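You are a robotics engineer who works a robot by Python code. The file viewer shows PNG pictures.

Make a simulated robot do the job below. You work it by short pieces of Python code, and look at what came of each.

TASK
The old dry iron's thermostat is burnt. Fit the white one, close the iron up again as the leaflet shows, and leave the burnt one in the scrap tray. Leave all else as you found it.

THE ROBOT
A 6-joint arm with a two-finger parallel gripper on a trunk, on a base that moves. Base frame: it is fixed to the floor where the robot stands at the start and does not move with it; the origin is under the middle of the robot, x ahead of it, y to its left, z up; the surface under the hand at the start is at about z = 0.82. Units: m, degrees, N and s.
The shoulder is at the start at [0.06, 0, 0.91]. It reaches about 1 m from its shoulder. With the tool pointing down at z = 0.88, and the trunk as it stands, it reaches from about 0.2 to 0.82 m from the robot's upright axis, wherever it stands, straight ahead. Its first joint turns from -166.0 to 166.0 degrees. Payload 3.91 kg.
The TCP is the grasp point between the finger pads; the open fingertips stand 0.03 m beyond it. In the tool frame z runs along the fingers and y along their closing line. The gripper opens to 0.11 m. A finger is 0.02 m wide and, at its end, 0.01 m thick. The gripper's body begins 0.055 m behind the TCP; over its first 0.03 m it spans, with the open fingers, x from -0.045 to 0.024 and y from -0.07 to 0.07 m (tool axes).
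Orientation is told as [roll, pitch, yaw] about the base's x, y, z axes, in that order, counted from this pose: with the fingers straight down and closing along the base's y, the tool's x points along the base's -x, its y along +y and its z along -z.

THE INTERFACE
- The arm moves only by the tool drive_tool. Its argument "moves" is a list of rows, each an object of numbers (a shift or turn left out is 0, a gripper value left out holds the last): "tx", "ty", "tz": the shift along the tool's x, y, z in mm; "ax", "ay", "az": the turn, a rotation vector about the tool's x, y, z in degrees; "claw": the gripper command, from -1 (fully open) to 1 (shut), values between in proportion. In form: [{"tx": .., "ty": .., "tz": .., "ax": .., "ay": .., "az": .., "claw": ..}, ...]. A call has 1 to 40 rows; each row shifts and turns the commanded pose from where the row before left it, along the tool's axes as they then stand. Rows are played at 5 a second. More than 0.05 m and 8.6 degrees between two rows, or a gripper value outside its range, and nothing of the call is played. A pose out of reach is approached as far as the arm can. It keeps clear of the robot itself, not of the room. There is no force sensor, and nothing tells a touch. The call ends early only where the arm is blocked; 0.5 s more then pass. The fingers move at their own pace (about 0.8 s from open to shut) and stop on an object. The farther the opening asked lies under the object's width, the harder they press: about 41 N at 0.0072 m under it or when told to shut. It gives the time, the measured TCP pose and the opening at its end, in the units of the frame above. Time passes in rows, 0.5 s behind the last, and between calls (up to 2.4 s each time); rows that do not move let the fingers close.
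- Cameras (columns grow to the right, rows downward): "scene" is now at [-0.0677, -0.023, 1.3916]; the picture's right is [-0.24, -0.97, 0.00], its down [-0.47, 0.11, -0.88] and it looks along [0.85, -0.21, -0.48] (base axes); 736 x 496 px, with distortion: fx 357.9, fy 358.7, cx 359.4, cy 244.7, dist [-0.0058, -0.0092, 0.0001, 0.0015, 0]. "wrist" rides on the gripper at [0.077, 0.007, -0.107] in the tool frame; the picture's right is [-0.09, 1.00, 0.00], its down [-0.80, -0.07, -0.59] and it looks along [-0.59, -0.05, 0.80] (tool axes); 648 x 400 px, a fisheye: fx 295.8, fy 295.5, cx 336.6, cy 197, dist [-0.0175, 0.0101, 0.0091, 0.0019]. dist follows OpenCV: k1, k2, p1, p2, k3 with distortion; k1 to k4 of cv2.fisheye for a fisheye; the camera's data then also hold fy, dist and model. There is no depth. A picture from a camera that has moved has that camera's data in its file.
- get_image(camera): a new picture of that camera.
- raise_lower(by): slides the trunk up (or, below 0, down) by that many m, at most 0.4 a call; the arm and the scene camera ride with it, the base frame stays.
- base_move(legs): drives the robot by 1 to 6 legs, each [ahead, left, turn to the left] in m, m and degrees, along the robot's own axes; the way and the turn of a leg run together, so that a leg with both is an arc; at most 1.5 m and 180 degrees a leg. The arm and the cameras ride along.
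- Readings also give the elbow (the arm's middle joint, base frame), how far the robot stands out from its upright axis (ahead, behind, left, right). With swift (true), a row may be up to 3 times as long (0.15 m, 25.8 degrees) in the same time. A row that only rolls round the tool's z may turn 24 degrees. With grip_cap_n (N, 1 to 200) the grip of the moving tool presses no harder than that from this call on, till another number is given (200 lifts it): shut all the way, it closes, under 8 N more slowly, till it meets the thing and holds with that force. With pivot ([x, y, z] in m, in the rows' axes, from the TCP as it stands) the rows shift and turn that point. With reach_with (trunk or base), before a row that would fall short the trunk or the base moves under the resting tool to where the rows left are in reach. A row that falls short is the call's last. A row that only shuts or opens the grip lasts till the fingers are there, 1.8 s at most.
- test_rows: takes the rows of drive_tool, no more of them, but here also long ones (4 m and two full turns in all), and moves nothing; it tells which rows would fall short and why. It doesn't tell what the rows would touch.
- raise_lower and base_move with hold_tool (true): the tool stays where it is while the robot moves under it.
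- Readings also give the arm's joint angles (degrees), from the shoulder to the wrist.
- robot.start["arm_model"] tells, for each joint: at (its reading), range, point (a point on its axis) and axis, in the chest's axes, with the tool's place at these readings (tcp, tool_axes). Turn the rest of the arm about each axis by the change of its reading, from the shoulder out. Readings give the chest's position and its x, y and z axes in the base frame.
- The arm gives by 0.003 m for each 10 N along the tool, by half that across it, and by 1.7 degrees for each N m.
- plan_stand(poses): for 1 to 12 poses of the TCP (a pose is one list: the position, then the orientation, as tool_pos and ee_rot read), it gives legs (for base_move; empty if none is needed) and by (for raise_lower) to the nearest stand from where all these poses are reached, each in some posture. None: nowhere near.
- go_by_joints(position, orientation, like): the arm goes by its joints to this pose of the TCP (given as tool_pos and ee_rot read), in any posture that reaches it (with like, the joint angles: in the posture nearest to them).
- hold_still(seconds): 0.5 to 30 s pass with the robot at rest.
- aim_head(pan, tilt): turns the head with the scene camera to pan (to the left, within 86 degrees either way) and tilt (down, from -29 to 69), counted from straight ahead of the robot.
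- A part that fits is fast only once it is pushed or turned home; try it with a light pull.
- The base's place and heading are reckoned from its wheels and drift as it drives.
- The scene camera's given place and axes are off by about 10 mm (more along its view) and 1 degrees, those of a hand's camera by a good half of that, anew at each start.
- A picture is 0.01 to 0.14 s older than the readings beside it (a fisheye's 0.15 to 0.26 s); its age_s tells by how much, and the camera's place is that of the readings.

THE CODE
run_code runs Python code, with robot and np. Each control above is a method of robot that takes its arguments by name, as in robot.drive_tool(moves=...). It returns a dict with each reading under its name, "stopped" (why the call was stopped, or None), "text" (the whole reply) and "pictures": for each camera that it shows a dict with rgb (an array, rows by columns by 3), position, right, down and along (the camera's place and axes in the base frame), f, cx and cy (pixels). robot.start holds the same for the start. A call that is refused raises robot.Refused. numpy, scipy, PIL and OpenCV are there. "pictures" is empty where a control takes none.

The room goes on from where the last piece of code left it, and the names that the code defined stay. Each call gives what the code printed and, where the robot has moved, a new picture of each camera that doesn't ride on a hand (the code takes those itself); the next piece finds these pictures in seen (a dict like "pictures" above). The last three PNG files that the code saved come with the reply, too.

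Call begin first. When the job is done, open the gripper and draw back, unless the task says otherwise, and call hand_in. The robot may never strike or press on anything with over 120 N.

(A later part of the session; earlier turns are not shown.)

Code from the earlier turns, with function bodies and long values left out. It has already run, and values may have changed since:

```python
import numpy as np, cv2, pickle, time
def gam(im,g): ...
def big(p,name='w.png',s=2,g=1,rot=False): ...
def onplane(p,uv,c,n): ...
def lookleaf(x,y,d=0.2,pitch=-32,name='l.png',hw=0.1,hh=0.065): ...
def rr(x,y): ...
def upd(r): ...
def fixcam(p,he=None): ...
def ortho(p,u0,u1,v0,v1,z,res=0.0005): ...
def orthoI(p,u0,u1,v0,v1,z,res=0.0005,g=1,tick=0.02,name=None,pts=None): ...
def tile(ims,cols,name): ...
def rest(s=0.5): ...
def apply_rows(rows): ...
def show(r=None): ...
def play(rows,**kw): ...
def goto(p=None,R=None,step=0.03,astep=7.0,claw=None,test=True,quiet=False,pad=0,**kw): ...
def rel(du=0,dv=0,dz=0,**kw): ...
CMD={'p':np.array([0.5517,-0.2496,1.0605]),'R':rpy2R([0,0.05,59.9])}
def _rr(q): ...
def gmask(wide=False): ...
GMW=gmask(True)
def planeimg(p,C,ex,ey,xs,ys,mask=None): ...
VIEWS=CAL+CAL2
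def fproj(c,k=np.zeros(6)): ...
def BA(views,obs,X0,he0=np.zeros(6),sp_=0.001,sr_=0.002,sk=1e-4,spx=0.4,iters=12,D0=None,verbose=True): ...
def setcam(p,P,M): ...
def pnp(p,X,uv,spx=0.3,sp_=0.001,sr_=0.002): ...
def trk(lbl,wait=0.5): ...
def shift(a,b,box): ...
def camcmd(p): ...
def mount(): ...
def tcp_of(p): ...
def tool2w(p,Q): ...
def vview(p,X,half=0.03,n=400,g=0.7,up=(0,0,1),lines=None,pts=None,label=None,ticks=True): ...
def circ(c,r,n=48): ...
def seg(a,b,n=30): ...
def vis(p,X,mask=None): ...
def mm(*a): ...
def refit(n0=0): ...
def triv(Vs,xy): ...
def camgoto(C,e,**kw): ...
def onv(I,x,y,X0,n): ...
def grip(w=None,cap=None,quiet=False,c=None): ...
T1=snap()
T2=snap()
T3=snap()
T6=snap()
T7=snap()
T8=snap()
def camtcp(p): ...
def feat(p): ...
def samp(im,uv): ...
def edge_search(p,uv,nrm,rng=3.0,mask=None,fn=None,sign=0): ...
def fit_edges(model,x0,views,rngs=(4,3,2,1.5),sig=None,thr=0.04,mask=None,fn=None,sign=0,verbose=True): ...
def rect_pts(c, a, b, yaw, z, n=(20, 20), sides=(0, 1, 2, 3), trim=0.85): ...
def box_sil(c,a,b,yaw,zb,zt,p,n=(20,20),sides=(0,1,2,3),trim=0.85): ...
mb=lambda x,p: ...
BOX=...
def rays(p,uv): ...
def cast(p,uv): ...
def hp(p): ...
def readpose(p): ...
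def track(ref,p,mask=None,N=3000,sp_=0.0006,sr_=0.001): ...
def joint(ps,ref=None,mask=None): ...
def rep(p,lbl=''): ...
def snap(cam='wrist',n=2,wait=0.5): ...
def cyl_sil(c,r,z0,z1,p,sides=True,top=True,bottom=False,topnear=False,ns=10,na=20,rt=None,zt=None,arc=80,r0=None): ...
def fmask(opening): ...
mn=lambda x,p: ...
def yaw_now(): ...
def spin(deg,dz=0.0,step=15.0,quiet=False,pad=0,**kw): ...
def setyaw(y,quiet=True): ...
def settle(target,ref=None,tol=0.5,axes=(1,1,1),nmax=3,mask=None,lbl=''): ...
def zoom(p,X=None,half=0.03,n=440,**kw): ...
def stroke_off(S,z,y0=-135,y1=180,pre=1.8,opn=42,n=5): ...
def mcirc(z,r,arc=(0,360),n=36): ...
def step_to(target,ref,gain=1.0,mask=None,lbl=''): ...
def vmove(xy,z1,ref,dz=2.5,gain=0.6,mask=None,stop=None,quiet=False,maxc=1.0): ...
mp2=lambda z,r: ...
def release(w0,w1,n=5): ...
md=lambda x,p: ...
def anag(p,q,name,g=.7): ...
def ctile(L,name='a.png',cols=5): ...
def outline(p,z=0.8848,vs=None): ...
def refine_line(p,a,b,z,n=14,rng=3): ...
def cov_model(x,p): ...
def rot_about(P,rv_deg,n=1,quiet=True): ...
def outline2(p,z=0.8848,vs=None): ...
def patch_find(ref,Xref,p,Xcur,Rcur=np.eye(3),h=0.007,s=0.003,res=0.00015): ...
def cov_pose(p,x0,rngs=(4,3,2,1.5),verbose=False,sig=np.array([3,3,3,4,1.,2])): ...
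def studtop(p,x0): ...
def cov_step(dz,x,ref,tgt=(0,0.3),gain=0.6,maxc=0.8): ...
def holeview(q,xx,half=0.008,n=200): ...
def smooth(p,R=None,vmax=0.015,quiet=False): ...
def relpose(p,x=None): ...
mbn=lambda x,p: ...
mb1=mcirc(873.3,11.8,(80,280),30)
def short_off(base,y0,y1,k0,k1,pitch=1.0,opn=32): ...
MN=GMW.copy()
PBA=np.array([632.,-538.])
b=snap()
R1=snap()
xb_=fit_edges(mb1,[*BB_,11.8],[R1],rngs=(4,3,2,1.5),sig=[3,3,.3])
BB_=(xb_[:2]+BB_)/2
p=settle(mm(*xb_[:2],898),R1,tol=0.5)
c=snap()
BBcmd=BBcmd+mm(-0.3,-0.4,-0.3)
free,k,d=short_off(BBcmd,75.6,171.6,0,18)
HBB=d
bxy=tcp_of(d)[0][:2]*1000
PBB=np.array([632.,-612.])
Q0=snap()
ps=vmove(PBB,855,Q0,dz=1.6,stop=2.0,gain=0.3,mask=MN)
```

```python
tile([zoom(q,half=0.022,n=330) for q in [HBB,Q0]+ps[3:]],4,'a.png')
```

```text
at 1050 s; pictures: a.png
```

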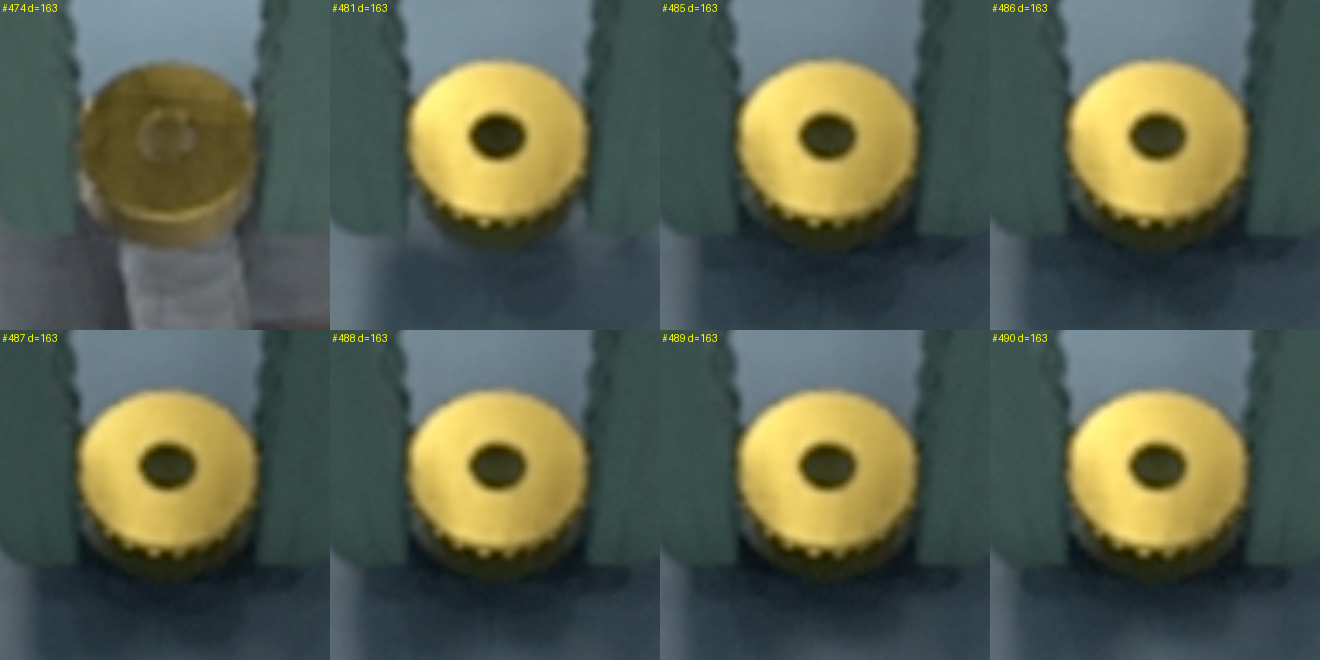

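```python
for q in ps: print(round(q['cp'][2]*1000,1),round(q['tp'][2]*1000,1),round(camtcp(q)[2]*1000,1),q['npts'],np.round(shift(ps[0],q,(60,130,260,230)),2))
rel(dz=-1.5); q=snap(n=1); track(Q0,q,MN); rep(q); print(np.round(shift(ps[0],q,(60,130,260,230)),2))
big(q,'a.png',rot=True,g=.7)
```

```text
866.5 866.8 866.1 3000 [ 0.02 -0.01]
865.0 865.1 865.2 3000 [-2.29  0.83]
863.4 863.8 863.2 3000 [-3.14  1.87]
861.9 863.2 862.8 3000 [-3.3   3.59]
860.4 860.1 860.1 3000 [-3.65  4.96]
858.9 859.2 860.2 3000 [-3.77  6.81]
857.4 858.3 858.5 3000 [-4.59  7.01]
855.8 857.2 856.1 3000 [-6.32  7.04]
854.3 856.3 854.7 3000 [-7.62  7.36]
t 1050.0 cmd [ 630.  -612.1  852.8] [ 0.  0. 90.] err [1.4 0.8 3.5] [0.2 0.  0.2] open 22.1 q7 -109.9 
 cmd [ 630.  -612.1  852.8] true [ 631.61 -611.47  856.46] d [1.64 0.67 3.64] rot [ 0.08 -0.24 90.09] vs read [0.4 0.5 1. ] sd [0.13 0.11 0.07] open 22.1
[-7.82  7.39]
at 1051 s; pictures: scene, a.png
```

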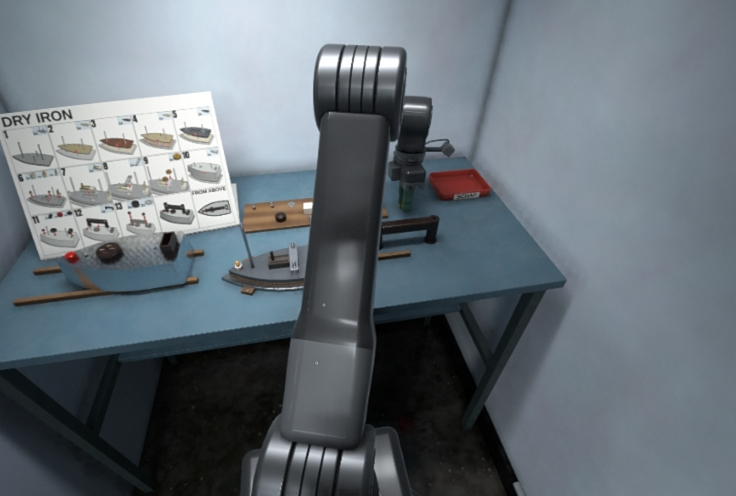

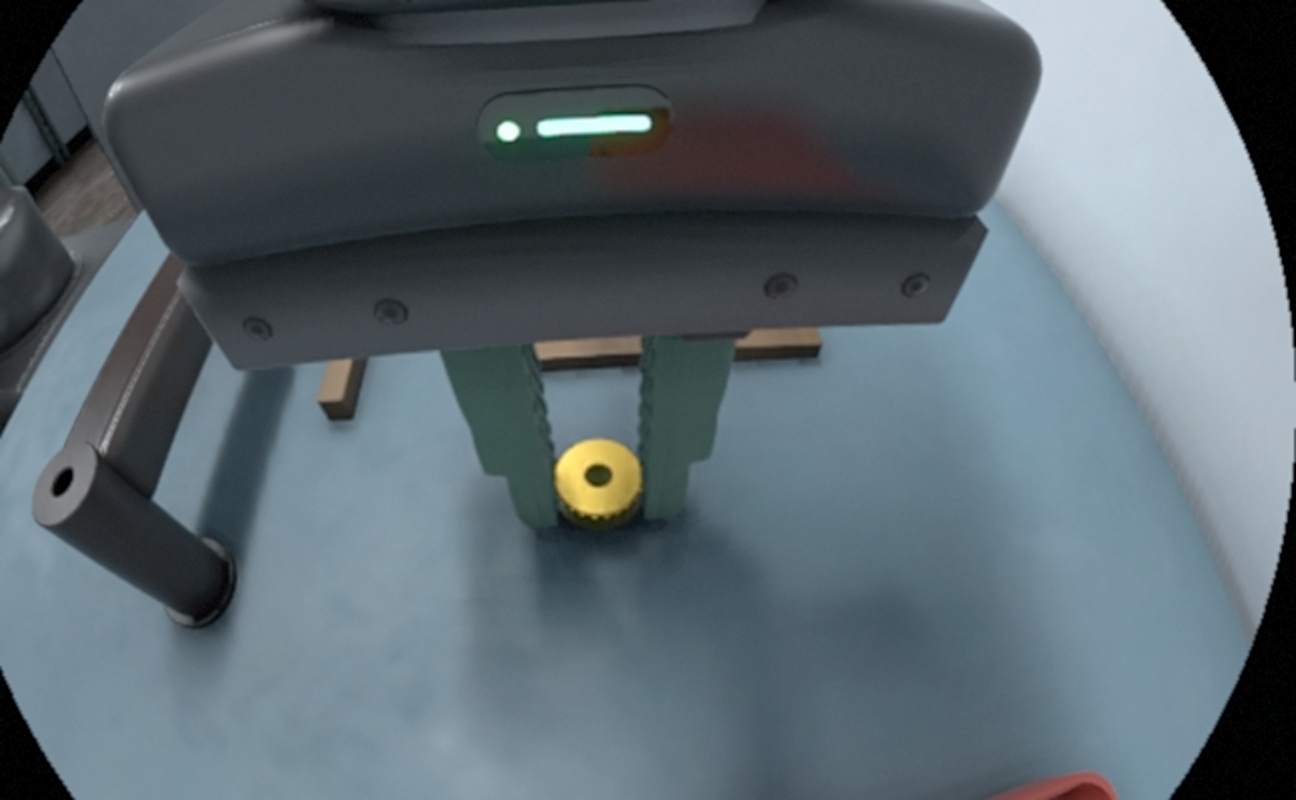

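```python
rel(dz=2.5,quiet=True); release(18,36,5); rel(dz=25,step=0.01); RELB=snap()
BOX['bnB']=(mm(618,-626,819),mm(646,-598,838),False)
goto(mm(*PBB,1010)); grip(70); goto(mm(462,-322,1010),(0,0,89.2))
goto(mm(462,-315,935),step=0.02); TV=[snap(n=3)]
goto(mm(462,-315,1000),step=0.02); setyaw(-0.8); grip(50); goto(mm(480,-320,935),(0,0,-0.8),step=0.02); TV.append(snap(n=3))
goto(mm(480,-320,1000),step=0.02); setyaw(-90.8); grip(70); goto(mm(462,-315,935),(0,0,-90.8),step=0.02); TV.append(snap(n=3))
for q in TV: q['mask']=fmask(q['open'])
tile([orthoI(q,0.42,0.505,-0.35,-0.265,0.859,res=0.00016,tick=0.01,g=0.8) for q in TV]+[zoom(RELB,half=0.04,n=530)],2,'b.png')
```

```text
t 1053.1 cmd [ 630.  -612.1  855.3] [ 0.  0. 90.] err [1.3 0.6 1.1] [ 0.3 -0.3  0.1] open 35.9 q7 -110.0 
t 1054.1 cmd [ 630.  -612.1  880.3] [ 0.  0. 90.] err [3.9 1.3 0.8] [ 0.3 -0.3  0.1] open 35.9 q7 -110.0 
t 1056.0 cmd [ 632. -612. 1010.] [ 0.  0. 90.] err [ 2.5 -1.1  1.6] [ 0.3 -0.3  0.1] open 35.9 q7 -109.9 
t 1056.8 cmd [ 632. -612. 1010.] [ 0.  0. 90.] err [ 2.8 -0.9  1.2] [ 0.1 -0.1  0.1] open 70.2 q7 -109.8 
t 1060.2 cmd [ 462. -322. 1010.] [ 0.   0.  89.2] err [-0.5 -4.2  2.6] [-0.   0.   0.1] open 70.2 q7 -78.6 
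t 1061.5 cmd [ 462. -315.  935.] [ 0.   0.  89.2] err [ 0.7 -0.8 -1.2] [-0.1  0.   0.1] open 70.2 q7 -77.4 
t 1063.1 cmd [ 462. -315. 1000.] [ 0.   0.  89.2] err [1.  0.7 0.9] [-0.1 -0.1  0.1] open 70.2 q7 -77.1 
t 1065.2 cmd [ 462. -315. 1000.] [ 0.   0.  -0.8] err [ 1.6 -0.2  0.3] [ 0.1 -0.  -0.1] open 50.0 q7 12.9 
t 1066.5 cmd [ 480. -320.  935.] [ 0.   0.  -0.8] err [ 0.9 -0.1  1.9] [ 0.1 -0.  -0.1] open 50.0 q7 11.8 
t 1068.2 cmd [ 480. -320. 1000.] [ 0.   0.  -0.8] err [2.3 1.6 0.9] [ 0.1 -0.1 -0.1] open 50.0 q7 11.9 
t 1070.5 cmd [ 480. -320. 1000.] [  0.   -0.  -90.8] err [ 1.5 -1.  -0.1] [-0.  -0.1 -0. ] open 70.2 q7 101.8 
t 1071.7 cmd [ 462. -315.  935.] [  0.   -0.  -90.8] err [1.2 2.3 1.3] [-0.1 -0.1  0. ] open 70.2 q7 103.2
at 1072 s; pictures: scene, b.png
```

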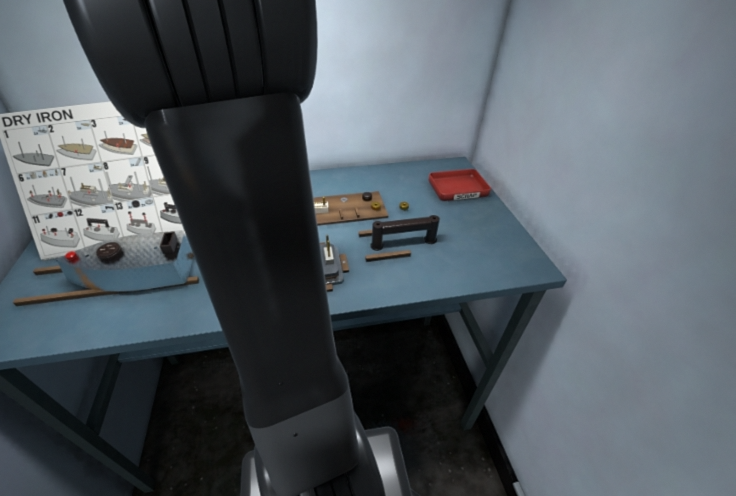

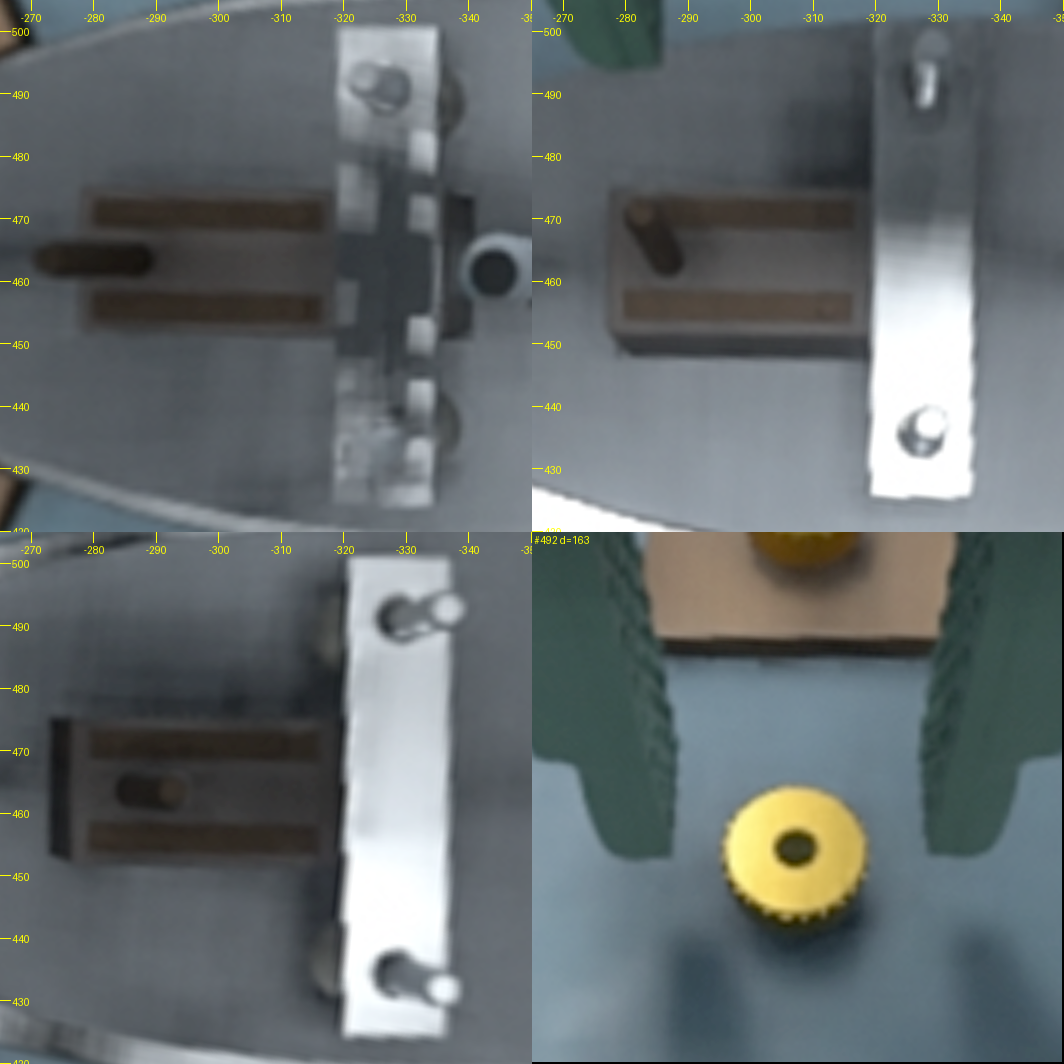

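```python
ms=lambda x,p: box_sil(x[:2],x[2],x[3],x[4],x[5]-2.2,x[5],p,n=(5,16),trim=0.8)
xs_=fit_edges(ms,[462.6,-327.8,38,8,-0.7,860],TV,rngs=(3,2,1.5),sig=[2,2,1,.5,1,2])
msr=lambda x,p: box_sil(x[:2],x[2],x[3],-0.5,825.6,x[4],p,n=(3,10),trim=0.7)
for c in ((625,-449),(625,-490)): fit_edges(msr,[c[0],c[1],16,2.5,833],[T1,T2,T3,T6,T7,T8,VIEWS[-1]],rngs=(5,3,2,1.5),sig=[4,4,2,1,3])
goto(mm(462,-315,1000),step=0.02); setyaw(89.3); grip(86); goto(mm(462.4,-327.8,1000),(0,0,89.3)); goto(mm(462,-327.5,910),step=0.02); R1=snap(); R1['mask']=fmask(R1['open'])
xs1=fit_edges(ms,xs_,[R1],rngs=(3,2,1.5),sig=[2,2,.3,.2,1,.01]); rep(R1)
orthoI(R1,0.41,0.515,-0.36,-0.265,xs_[5]/1000,res=0.00014,tick=0.01,g=0.8,name='b.png',pts=ms(xs1,R1)[0])
```

```text
fit [ 462.77 -327.4    37.55    7.58   -0.52  862.21] sd [0.08 0.05 0.08 0.05 0.15 0.14] n/med [(38, 0.29), (36, 0.35), (40, 0.12)]
fit [ 622.37 -449.58   16.62    2.34  828.75] sd [0.12 0.1  0.12 0.1  0.26] n/med [(18, 0.72), (6, 0.87), (4, 0.6), (17, 0.24), (26, 0.46), (25, 0.73), (16, 0.89)]
fit [ 621.98 -491.43   16.43    1.89  828.97] sd [0.12 0.11 0.12 0.11 0.27] n/med [(20, 0.12), (4, 0.8), (5, 0.52), (20, 0.1), (15, 1.23), (16, 0.12), (4, 0.06)]
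t 1073.4 cmd [ 462. -315. 1000.] [  0.   -0.  -90.8] err [1.1 0.2 1.2] [-0.  -0.2  0. ] open 70.2 q7 103.0 
t 1076.6 cmd [ 462. -315. 1000.] [ 0.   0.  89.3] err [ 0.7 -0.8  1.3] [0.1 0.1 0.1] open 86.2 q7 -77.4 
t 1077.3 cmd [ 462.4 -327.8 1000. ] [ 0.   0.  89.3] err [ 0.9 -0.3  1.7] [0.2 0.1 0.1] open 86.2 q7 -79.2 
t 1078.6 cmd [ 462.  -327.5  910. ] [ 0.   0.  89.3] err [1.5 0.2 0.4] [0.3 0.3 0. ] open 86.2 q7 -79.2 
fit [ 462.67 -327.6    37.6     7.42   -0.67  862.21] sd [0.11 0.08 0.1  0.08 0.22 0.01] n/med [(35, 0.16)]
 cmd [ 462.  -327.5  910. ] true [ 462.83 -328.03  910.78] d [ 0.83 -0.53  0.78] rot [ 0.16 -0.31 89.28] vs read [0. 0. 0.] sd [0. 0. 0.] open 86.2
at 1079 s; pictures: scene, b.png
```

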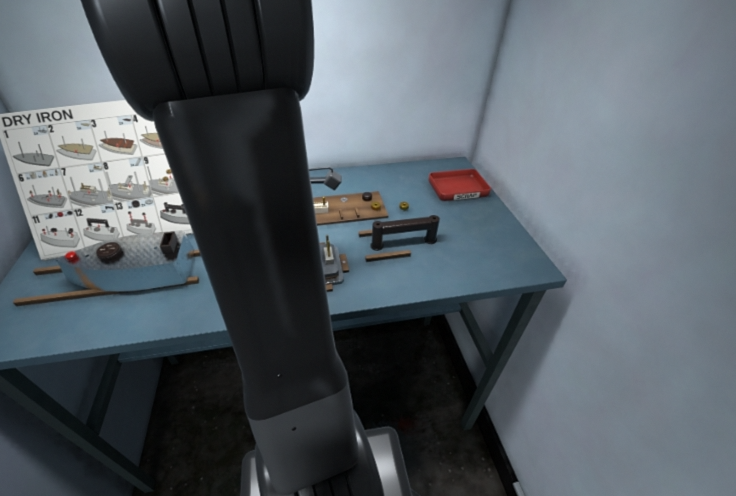

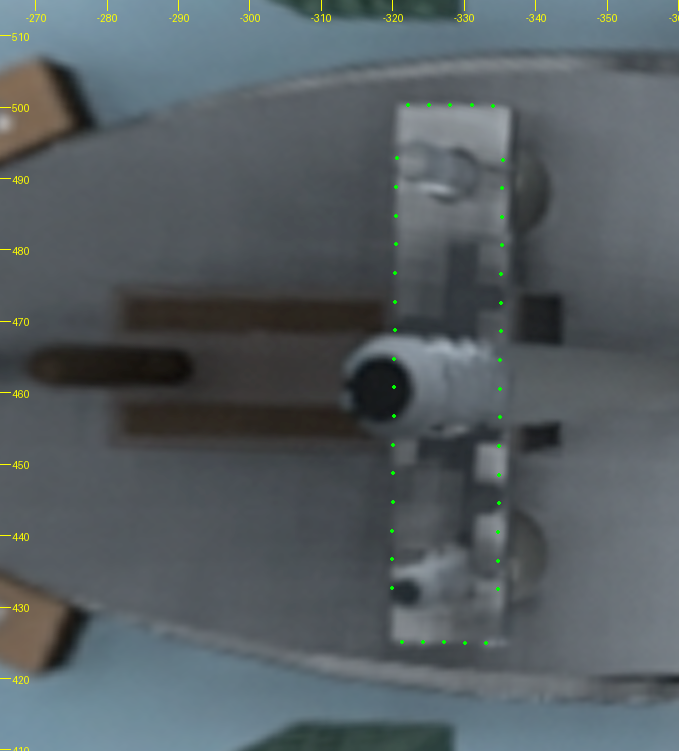

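```python
Sc=np.array([462.4,-327.9])
goto(mm(461.6,-327.5,889),step=0.007); p=snap(); track(R1,p); p=settle(mm(*Sc,886.6),R1,tol=0.4); SG0=p
grip(70); SG1=snap(); MS=GMW.copy(); MS[90:200,230:470]=0; track(R1,SG1,MS); rep(SG1); sxy=tcp_of(SG1)[0][:2]*1000
SPATH=[SG1]+vmove(sxy,905,SG1,dz=2.3,stop=2.5,gain=0.5,mask=MS)
tile([cv2.resize(gam(q['rgb'],.7)[::-1,::-1][170:330,170:430].copy(),None,fx=2.5,fy=2.5,interpolation=cv2.INTER_CUBIC) for q in (SG1,SPATH[3],SPATH[5],SPATH[-1])],2,'a.png')
```

```text
t 1080.2 cmd [ 461.6 -327.5  889. ] [ 0.   0.  89.3] err [2.2 0.6 1.4] [0.3 0.2 0. ] open 86.2 q7 -79.3 
 cmd [ 460.8 -327.1  884.5] true [ 462.75 -327.74  886.62] d [ 1.93 -0.69  2.12] rot [ 0.31 -0.28 89.29] vs read [ 0.5 -0.2  0.8] sd [0.07 0.12 0.02] open 86.2
t 1083.5 cmd [ 460.8 -327.1  884.5] [ 0.   0.  89.3] err [2.  1.2 1.9] [-0.  -0.1 -0.1] open 75.3 q7 -78.8 
 cmd [ 460.8 -327.1  884.5] true [ 462.34 -327.14  886.86] d [ 1.52 -0.09  2.37] rot [ 0.16 -0.15 89.25] vs read [0.6 0.1 0.6] sd [0.07 0.11 0.02] open 75.3
cmd z 886.8 true [ 461.9  -327.12  887.22] d [ 1.1 -0.1  0.5] lag 1.9 rot [ 0.1 -0.1 89.2] open 75.3
cmd z 889.0 true [ 462.28 -327.84  889.74] d [ 1.2 -0.8  0.7] lag 1.7 rot [ 0.1 -0.2 89.2] open 75.3
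cmd z 891.3 true [ 462.54 -327.11  892.04] d [ 1.5 -0.4  0.7] lag 1.6 rot [ 0.1 -0.1 89.2] open 75.3
cmd z 893.6 true [ 462.22 -327.03  894.49] d [ 1.2 -0.3  0.9] lag 1.4 rot [ 0.  -0.1 89.2] open 75.3
cmd z 895.8 true [ 462.21 -327.48  896.51] d [ 1.2 -0.7  0.7] lag 1.7 rot [ 0.  -0.2 89.2] open 75.3
cmd z 898.1 true [ 462.46 -327.14  898.53] d [ 1.4 -0.5  0.4] lag 1.9 rot [ 0.  -0.1 89.2] open 75.3
cmd z 900.4 true [ 462.74 -327.11  900.35] d [ 1.7 -0.5 -0. ] lag 2.4 rot [ 0.  -0.1 89.2] open 75.3
cmd z 902.6 true [ 462.17 -326.71  902.46] d [ 1.3 -0.1 -0.2] lag 2.5 rot [-0.  -0.1 89.2] open 75.3
lag: stop
at 1092 s; pictures: scene, a.png
```

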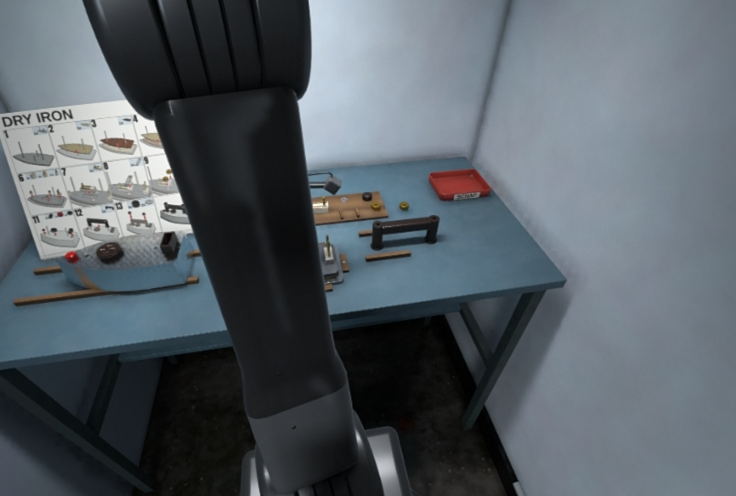

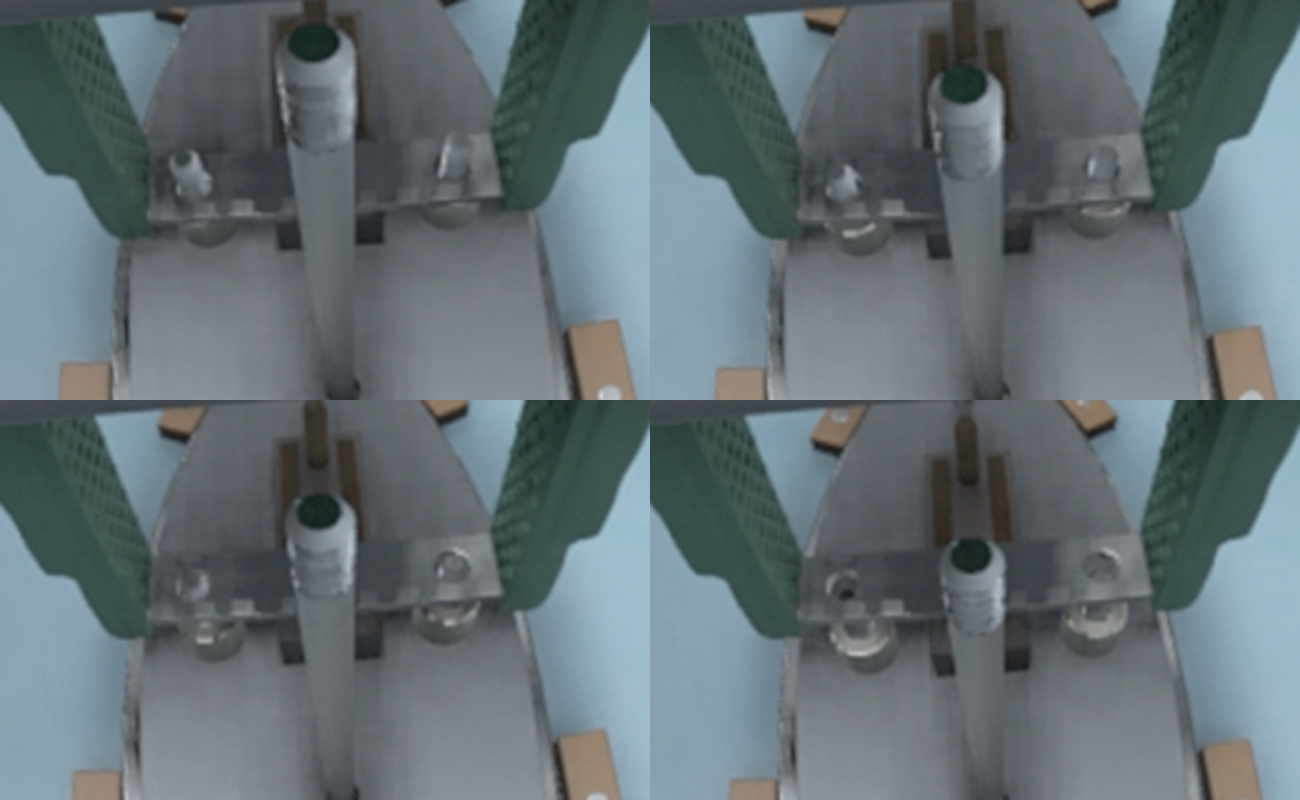

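```python
SPATH+=vmove(sxy,915,SPATH[-1],dz=3.2,stop=2.5,gain=0.5,mask=MS,quiet=True)
goto(mm(462,-327.5,1012),step=0.02); PS_=np.array([620.5,-468.5])
goto(mm(*PS_,1012),(0,0,-0.7)); goto(mm(*PS_,885)); Q0=snap(); big(Q0,'a.png',rot=True,g=.7)
orthoI(Q0,0.59,0.70,-0.56,-0.39,0.831,res=0.00018,tick=0.01,g=0.8,name='b.png'); rep(Q0)
```

```text
t 1097.7 cmd [ 462.  -327.5 1012. ] [ 0.   0.  89.3] err [ 0.2 -0.  -0.2] [-0.  -0.1 -0.1] open 75.3 q7 -79.0 
t 1100.9 cmd [ 620.5 -468.5 1012. ] [-0.   0.  -0.7] err [0.4 0.2 0.3] [ 0.1 -0.3  0.2] open 75.3 q7 -6.1 
t 1102.9 cmd [ 620.5 -468.5  885. ] [-0.   0.  -0.7] err [-1.1  1.9  1.7] [ 0.2 -0.2  0.2] open 75.3 q7 -6.2 
 cmd [ 620.5 -468.5  885. ] true [ 619.31 -466.78  886.73] d [-1.19  1.72  1.73] rot [ 0.21 -0.11 -0.53] vs read [0. 0. 0.] sd [0. 0. 0.] open 75.3
at 1103 s; pictures: scene, a.png, b.png
```

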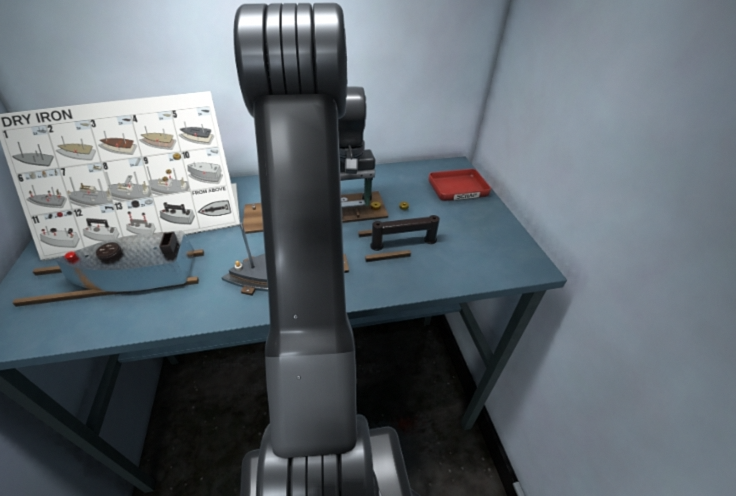

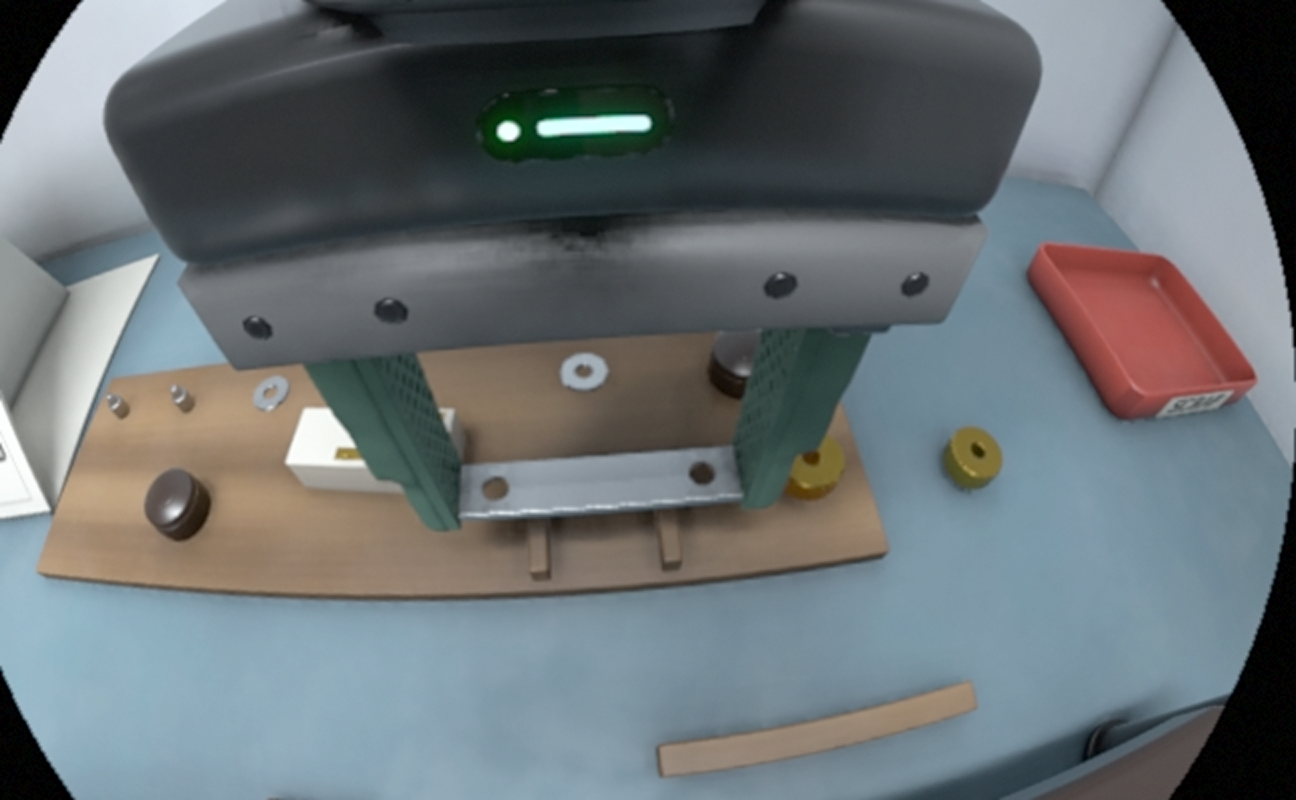

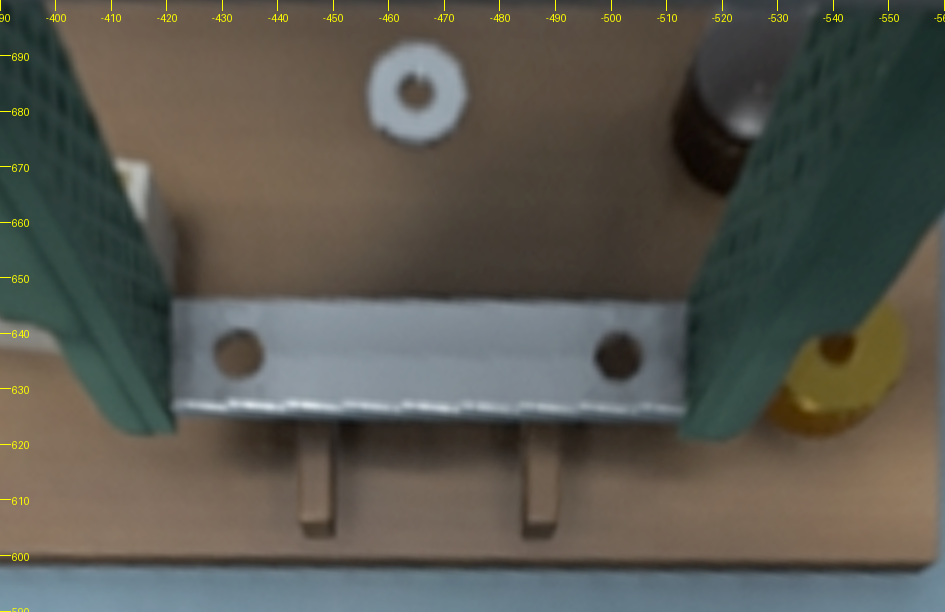

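```python
PS_=np.array([620.5,-466.5])
p=step_to(mm(*PS_,868),Q0,mask=MS); Q1=p
ps=vmove(PS_,856,Q1,dz=1.5,stop=1.6,gain=0.3,mask=MS)
```

```text
cmd [ 621.7 -468.2  866.3] true [ 621.59 -466.88  866.64] d [-0.1   1.34  0.38] rot [ 0.14 -0.06 -0.57] vs read [-1.   0.8  0. ] sd [0.1  0.08 0.09] open 75.3
cmd z 864.9 true [ 621.46 -467.    865.76] d [0.1 1.1 0.8] lag 0.4 rot [ 0.1 -0.1 -0.6] open 75.3
cmd z 863.6 true [ 621.46 -466.08  864.52] d [0.4 1.9 0.9] lag 0.5 rot [ 0.1 -0.1 -0.6] open 75.3
cmd z 862.3 true [ 621.16 -467.11  864.19] d [0.4 1.  1.9] lag 1.5 rot [ 0.2 -0.1 -0.6] open 75.3
cmd z 860.9 true [ 621.14 -467.1   864.19] d [0.5 0.8 3.2] lag 2.9 rot [ 0.2 -0.1 -0.6] open 75.3
lag: stop
at 1110 s; pictures: scene
```

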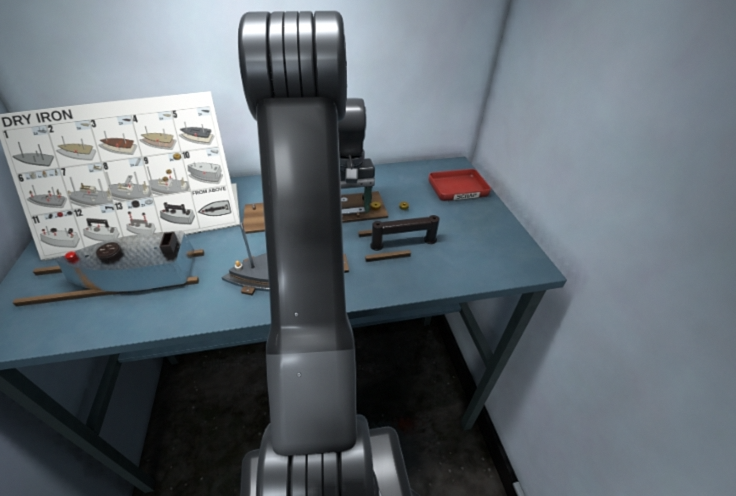

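```python
rel(dz=1.8,quiet=True); SREL0=snap(); track(Q1,SREL0,MS); release(72,81,5); SREL=snap(); track(Q1,SREL,MS); rep(SREL); SRELcmd=CMD['p'].copy()
rel(dz=22,step=0.008); b=snap()
tile([cv2.resize(gam(q['rgb'],.7)[::-1,::-1][170:330,170:450].copy(),None,fx=2.3,fy=2.3,interpolation=cv2.INTER_CUBIC) for q in (SG1,SREL0,SREL,b)],2,'a.png')
goto(mm(620,-467,1010)); grip(70); goto(mm(462,-315,1010),(0,0,89.3)); goto(mm(462,-310,925),step=0.02); TV=[snap(n=3)]
goto(mm(462,-315,1000),step=0.02); setyaw(-0.7); grip(50); goto(mm(475,-312,935),(0,0,-0.7),step=0.02); TV.append(snap(n=3))
goto(mm(475,-312,1000),step=0.02); setyaw(-90.7); grip(70); goto(mm(462,-305,925),(0,0,-90.7),step=0.02); TV.append(snap(n=3))
for q in TV: q['mask']=fmask(q['open'])
tile([orthoI(q,0.42,0.505,-0.355,-0.265,0.857,res=0.00016,tick=0.01,g=0.7) for q in TV],2,'b.png')
```

```text
t 1113.2 cmd [ 620.6 -467.9  862.7] [-0.   0.  -0.7] err [ 0.5 -0.3  1.4] [0.2 0.1 0.3] open 80.8 q7 -6.3 
 cmd [ 620.6 -467.9  862.7] true [ 620.77 -466.54  863.51] d [0.18 1.36 0.77] rot [ 0.25  0.17 -0.58] vs read [-0.5  1.4  0.2] sd [0.08 0.05 0.06] open 80.8
t 1114.8 cmd [ 620.6 -467.9  884.7] [-0.   0.  -0.7] err [-0.2  0.6  0.1] [0.2 0.1 0.3] open 80.8 q7 -6.3 
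t 1116.8 cmd [ 620. -467. 1010.] [-0.   0.  -0.7] err [ 0.8 -2.4  2.1] [0.2 0.1 0.3] open 80.8 q7 -6.4 
t 1117.3 cmd [ 620. -467. 1010.] [-0.   0.  -0.7] err [-0.1 -0.   3.2] [0.2 0.1 0.3] open 69.7 q7 -6.3 
t 1120.8 cmd [ 462. -315. 1010.] [ 0.   0.  89.3] err [1.6 1.6 2.4] [-0.  -0.2 -0. ] open 69.7 q7 -76.9 
t 1122.2 cmd [ 462. -310.  925.] [ 0.   0.  89.3] err [ 2.1 -0.5  1.7] [-0.  -0.1 -0. ] open 69.7 q7 -76.4 
t 1123.9 cmd [ 462. -315. 1000.] [ 0.   0.  89.3] err [1.9 0.6 1.2] [-0.  -0.2 -0. ] open 69.7 q7 -76.9 
t 1126.2 cmd [ 462. -315. 1000.] [-0.   0.  -0.7] err [ 1.3 -0.1  1.7] [ 0.1  0.2 -0.2] open 49.6 q7 13.0 
t 1127.4 cmd [ 475. -312.  935.] [ 0.   0.  -0.7] err [0.3 0.6 1.7] [ 0.   0.2 -0.2] open 49.6 q7 13.1 
t 1129.2 cmd [ 475. -312. 1000.] [ 0.   0.  -0.7] err [ 0.2 -1.4  0.9] [ 0.1  0.1 -0.2] open 49.6 q7 12.9 
t 1131.6 cmd [ 475. -312. 1000.] [  0.   -0.  -90.7] err [ 2.  -0.1  0.2] [-0.2  0.1 -0.2] open 69.8 q7 103.0 
t 1132.9 cmd [ 462. -305.  925.] [  0.   -0.  -90.7] err [ 1.4 -0.2 -1.7] [-0.2  0.1 -0.2] open 69.8 q7 104.5
at 1133 s; pictures: scene, a.png, b.png
```

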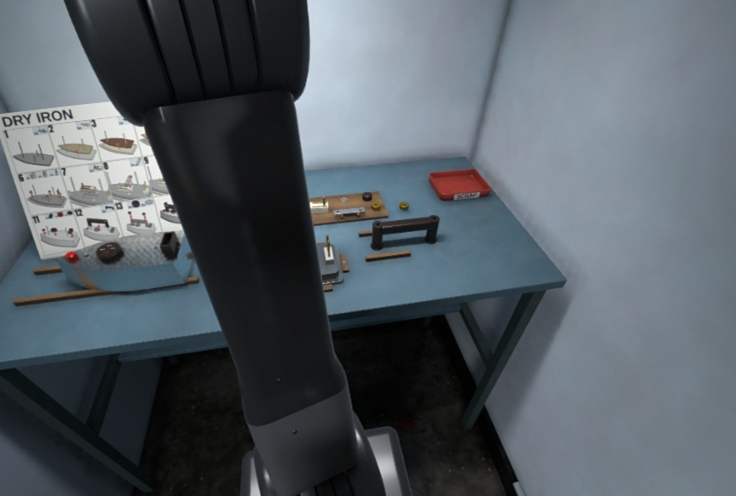

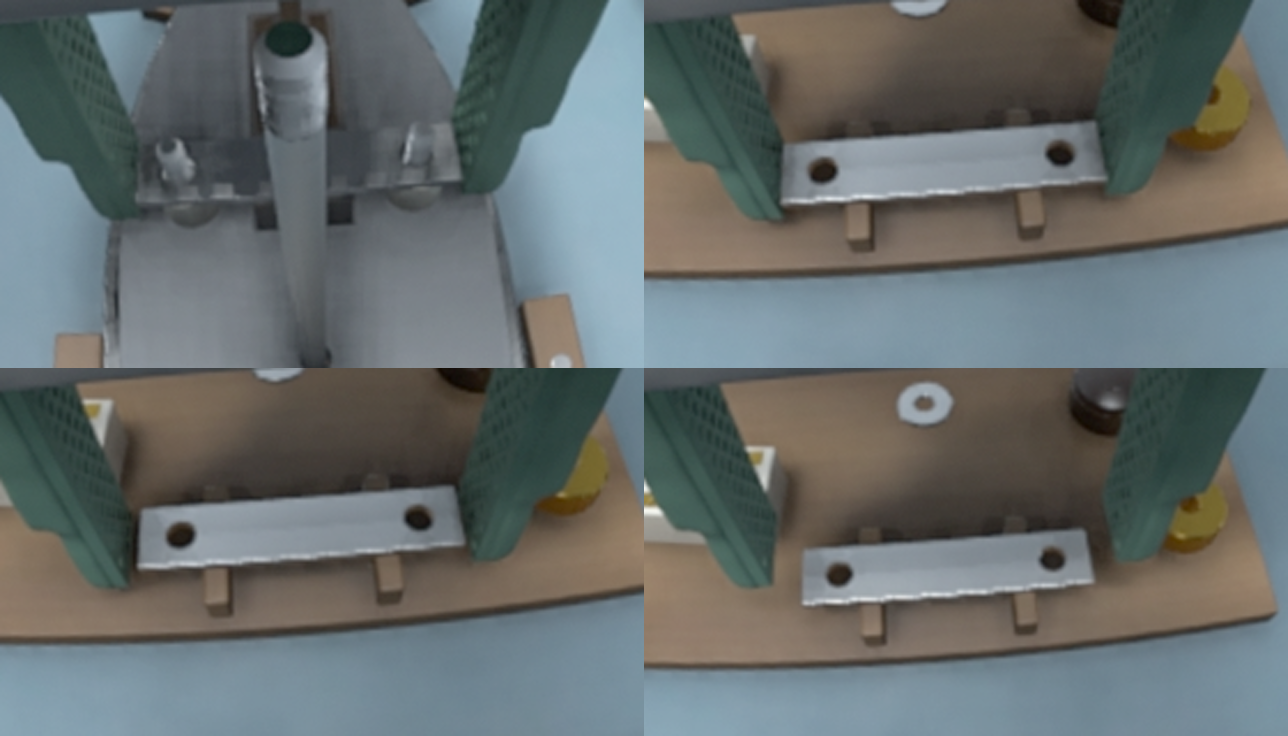

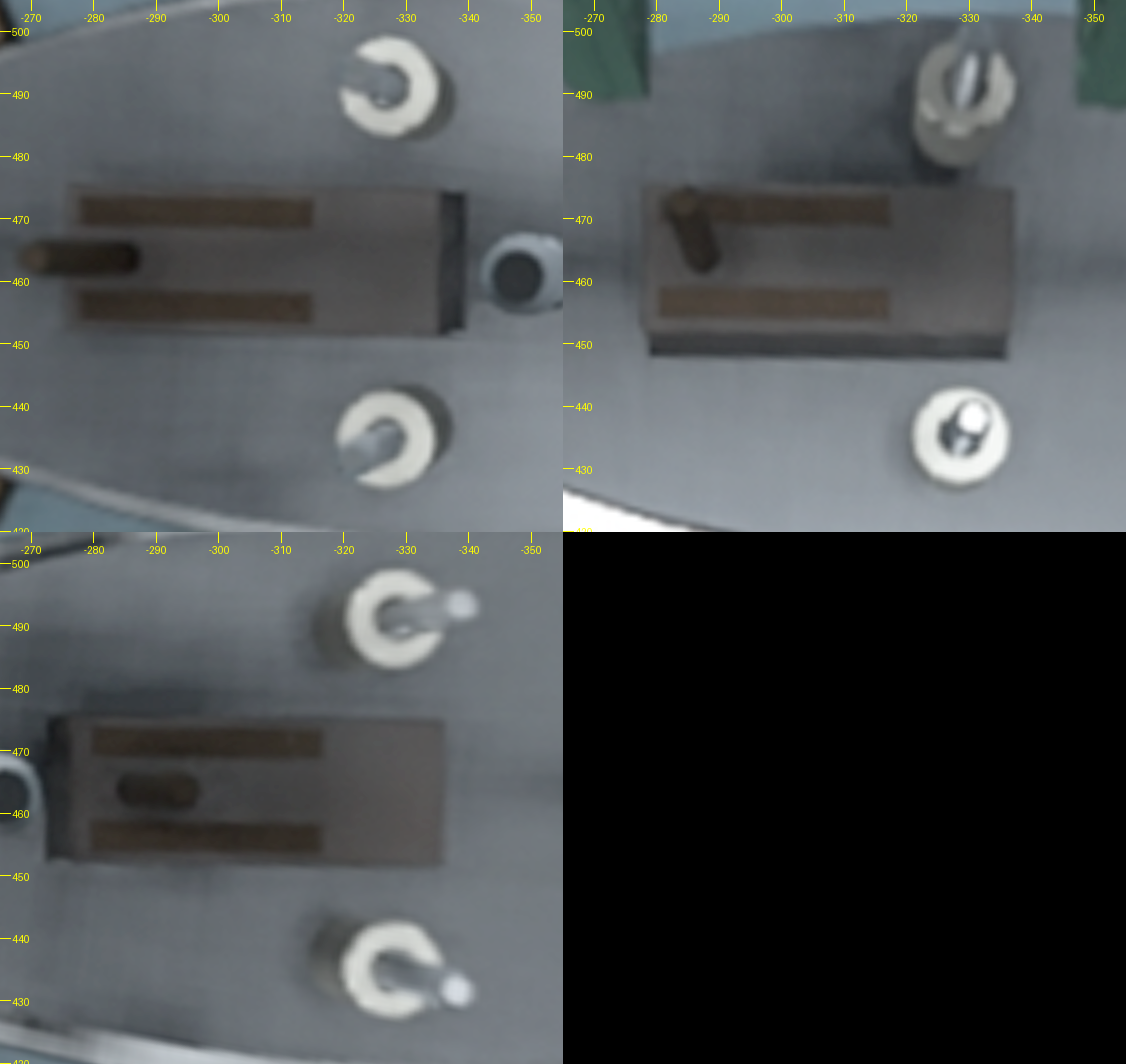

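```python
def mtop(x,p,sides=(0,1,2,3)): return rect_pts(x[:2],x[2],x[3],x[4],x[5],n=(20,8),sides=sides,trim=0.8)
xt=fit_edges(mtop,[463.4,-306.8,12,30,-0.7,858],TV,rngs=(3,2,1.5),sig=[2,2,.5,.5,1,2],thr=0.02)
msp=mcirc(858,7.9,(80,280),24)
SP=[fit_edges(msp,[c[0],c[1],7.9,858],TV,rngs=(3,2,1.5),sig=[2,2,.5,2]) for c in ((491,-327.8),(434.7,-327.3))]
goto(mm(462,-305,1000),step=0.02); setyaw(89.3); grip(35); goto(mm(462,-303,1000),(0,0,89.3)); goto(mm(462,-303,903),step=0.015); R1=snap(n=3); R1['mask']=fmask(R1['open']); rep(R1)
xt1=fit_edges(mtop,xt,[R1],rngs=(3,2,1.5),sig=[2,2,.1,.1,1,.01],thr=0.02)
SP1=[fit_edges(msp,s,[R1],rngs=(3,2,1.5),sig=[2,2,.2,.01]) for s in SP]
orthoI(R1,0.42,0.505,-0.355,-0.265,xt[5]/1000,res=0.00013,tick=0.01,g=0.7,name='b.png',pts=np.vstack([mtop(xt1,R1)[0]]+[msp(s,R1)[0] for s in SP1]))
```

```text
fit [ 463.45 -306.58   12.04   29.53   -0.29  857.32] sd [0.05 0.12 0.05 0.12 0.18 0.24] n/med [(38, 0.36), (44, 0.47), (50, 0.28)]
fit [ 491.05 -327.56    7.62  858.24] sd [0.08 0.1  0.1  0.34] n/med [(20, 0.11), (10, 1.3), (23, 0.13)]
fit [ 435.13 -327.67    7.44  859.32] sd [0.08 0.11 0.1  0.37] n/med [(22, 0.18), (24, 0.82), (24, 0.77)]
t 1134.5 cmd [ 462. -305. 1000.] [  0.   -0.  -90.7] err [ 0.1  0.6 -0.6] [-0.1  0.  -0.2] open 69.8 q7 104.5 
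t 1137.4 cmd [ 462. -305. 1000.] [ 0.   0.  89.3] err [0.8 1.3 0.6] [-0.  -0.2 -0.1] open 34.7 q7 -75.5 
t 1138.1 cmd [ 462. -303. 1000.] [ 0.   0.  89.3] err [0.7 1.1 0.7] [-0.  -0.2 -0.1] open 34.7 q7 -75.3 
t 1140.0 cmd [ 462. -303.  903.] [ 0.   0.  89.3] err [-1.3  1.8 -0.1] [-0.  -0.2 -0.1] open 34.7 q7 -75.1 
 cmd [ 462. -303.  903.] true [ 460.6  -301.97  903.35] d [-1.4   1.03  0.35] rot [-0.19 -0.01 89.19] vs read [0. 0. 0.] sd [0. 0. 0.] open 34.7
fit [ 462.95 -305.65   12.07   29.58   -0.56  857.32] sd [0.06 0.12 0.05 0.08 0.25 0.01] n/med [(45, 0.12)]
fit [ 490.69 -327.68    7.5   858.24] sd [0.12 0.15 0.1  0.01] n/med [(24, 0.13)]
fit [ 434.73 -327.57    7.43  859.32] sd [0.11 0.17 0.1  0.01] n/med [(22, 0.13)]
at 1140 s; pictures: scene, b.png
```

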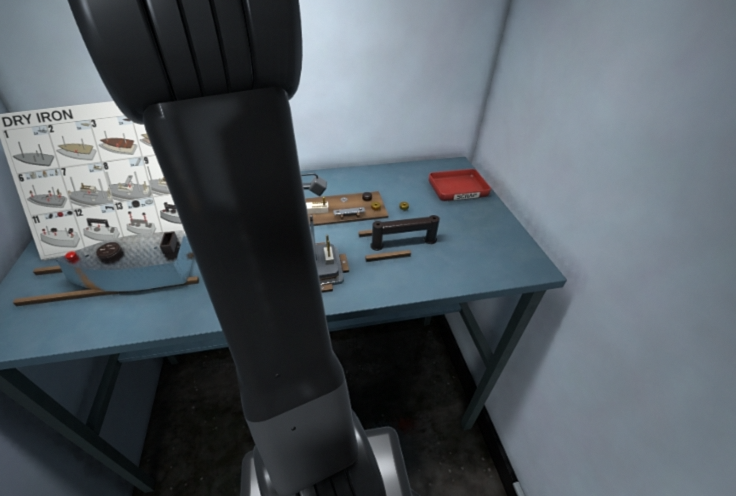

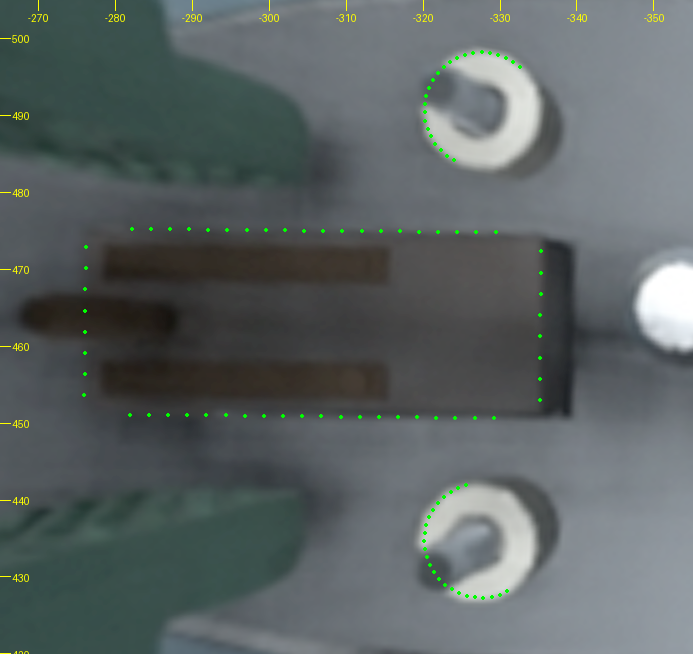

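```python
TR1=R1; Tc=np.array([462.7,-302.5])
p=step_to(mm(*Tc,892),R1); p=step_to(mm(*Tc,883),R1); p=settle(mm(*Tc,881),R1,tol=0.4); TG0=p
grip(0); TG1=snap(n=3); MT=GMW.copy(); MT[70:230,290:400]=0; track(R1,TG1,MT); rep(TG1); txy=tcp_of(TG1)[0][:2]*1000
TPATH=[TG1]+vmove(txy,893,TG1,dz=1.7,stop=3.5,gain=0.5,mask=MT)
def ttile(L,name='a.png',cols=2): tile([cv2.resize(gam(q['rgb'],.6)[::-1,::-1][165:325,190:410].copy(),None,fx=2.9,fy=2.9,interpolation=cv2.INTER_CUBIC) for q in L],cols,name)
ttile([TG1,TPATH[-1]])
```

```text
cmd [ 464.1 -303.5  891.7] true [ 464.65 -301.76  891.01] d [ 0.54  1.77 -0.64] rot [-0.09 -0.03 89.23] vs read [-0.4 -0.5 -0.2] sd [0.05 0.08 0.02] open 34.7
 cmd [ 462.2 -304.3  883.6] true [ 462.85 -304.5   884.67] d [ 0.69 -0.23  1.03] rot [-0.08 -0.05 89.26] vs read [-0.2  0.4  0.1] sd [0.06 0.09 0.02] open 34.7
 cmd [ 461.8 -302.9  880.1] true [ 462.43 -302.69  880.84] d [0.58 0.2  0.73] rot [-0.04 -0.08 89.27] vs read [0.7 0.5 0.8] sd [0.07 0.1  0.02] open 34.7
t 1146.5 cmd [ 461.8 -302.9  880.1] [ 0.   0.  89.3] err [1.3 0.1 0.9] [-0.  -0.1 -0.1] open 22.8 q7 -75.2 
 cmd [ 461.8 -302.9  880.1] true [ 462.23 -302.2   881.41] d [0.38 0.69 1.3 ] rot [-0.01 -0.07 89.24] vs read [-0.3  0.3  0.4] sd [0.06 0.09 0.02] open 22.8
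cmd z 881.8 true [ 462.84 -302.05  882.76] d [1.  0.8 1. ] lag 0.3 rot [-0.  -0.  89.3] open 22.8
cmd z 883.4 true [ 462.06 -302.06  883.98] d [0.5 0.9 0.6] lag 0.7 rot [-0.1 -0.  89.2] open 22.8
cmd z 885.1 true [ 461.52 -302.42  885.92] d [-0.1  0.6  0.8] lag 0.5 rot [-0.  -0.  89.2] open 22.8
cmd z 886.7 true [ 461.93 -301.97  888.43] d [-0.   1.   1.7] lag -0.4 rot [-0.  -0.  89.2] open 22.8
cmd z 888.4 true [ 461.44 -302.37  889.71] d [-0.7  0.7  1.3] lag -0.0 rot [-0.1  0.  89.2] open 22.8
cmd z 890.0 true [ 462.07 -302.32  891.08] d [-0.5  0.6  1. ] lag 0.3 rot [-0.1 -0.  89.2] open 22.8
cmd z 891.7 true [ 462.22 -302.64  892.88] d [-0.4  0.3  1.2] lag 0.1 rot [-0.1  0.  89.2] open 22.8
at 1155 s; pictures: scene, a.png
```

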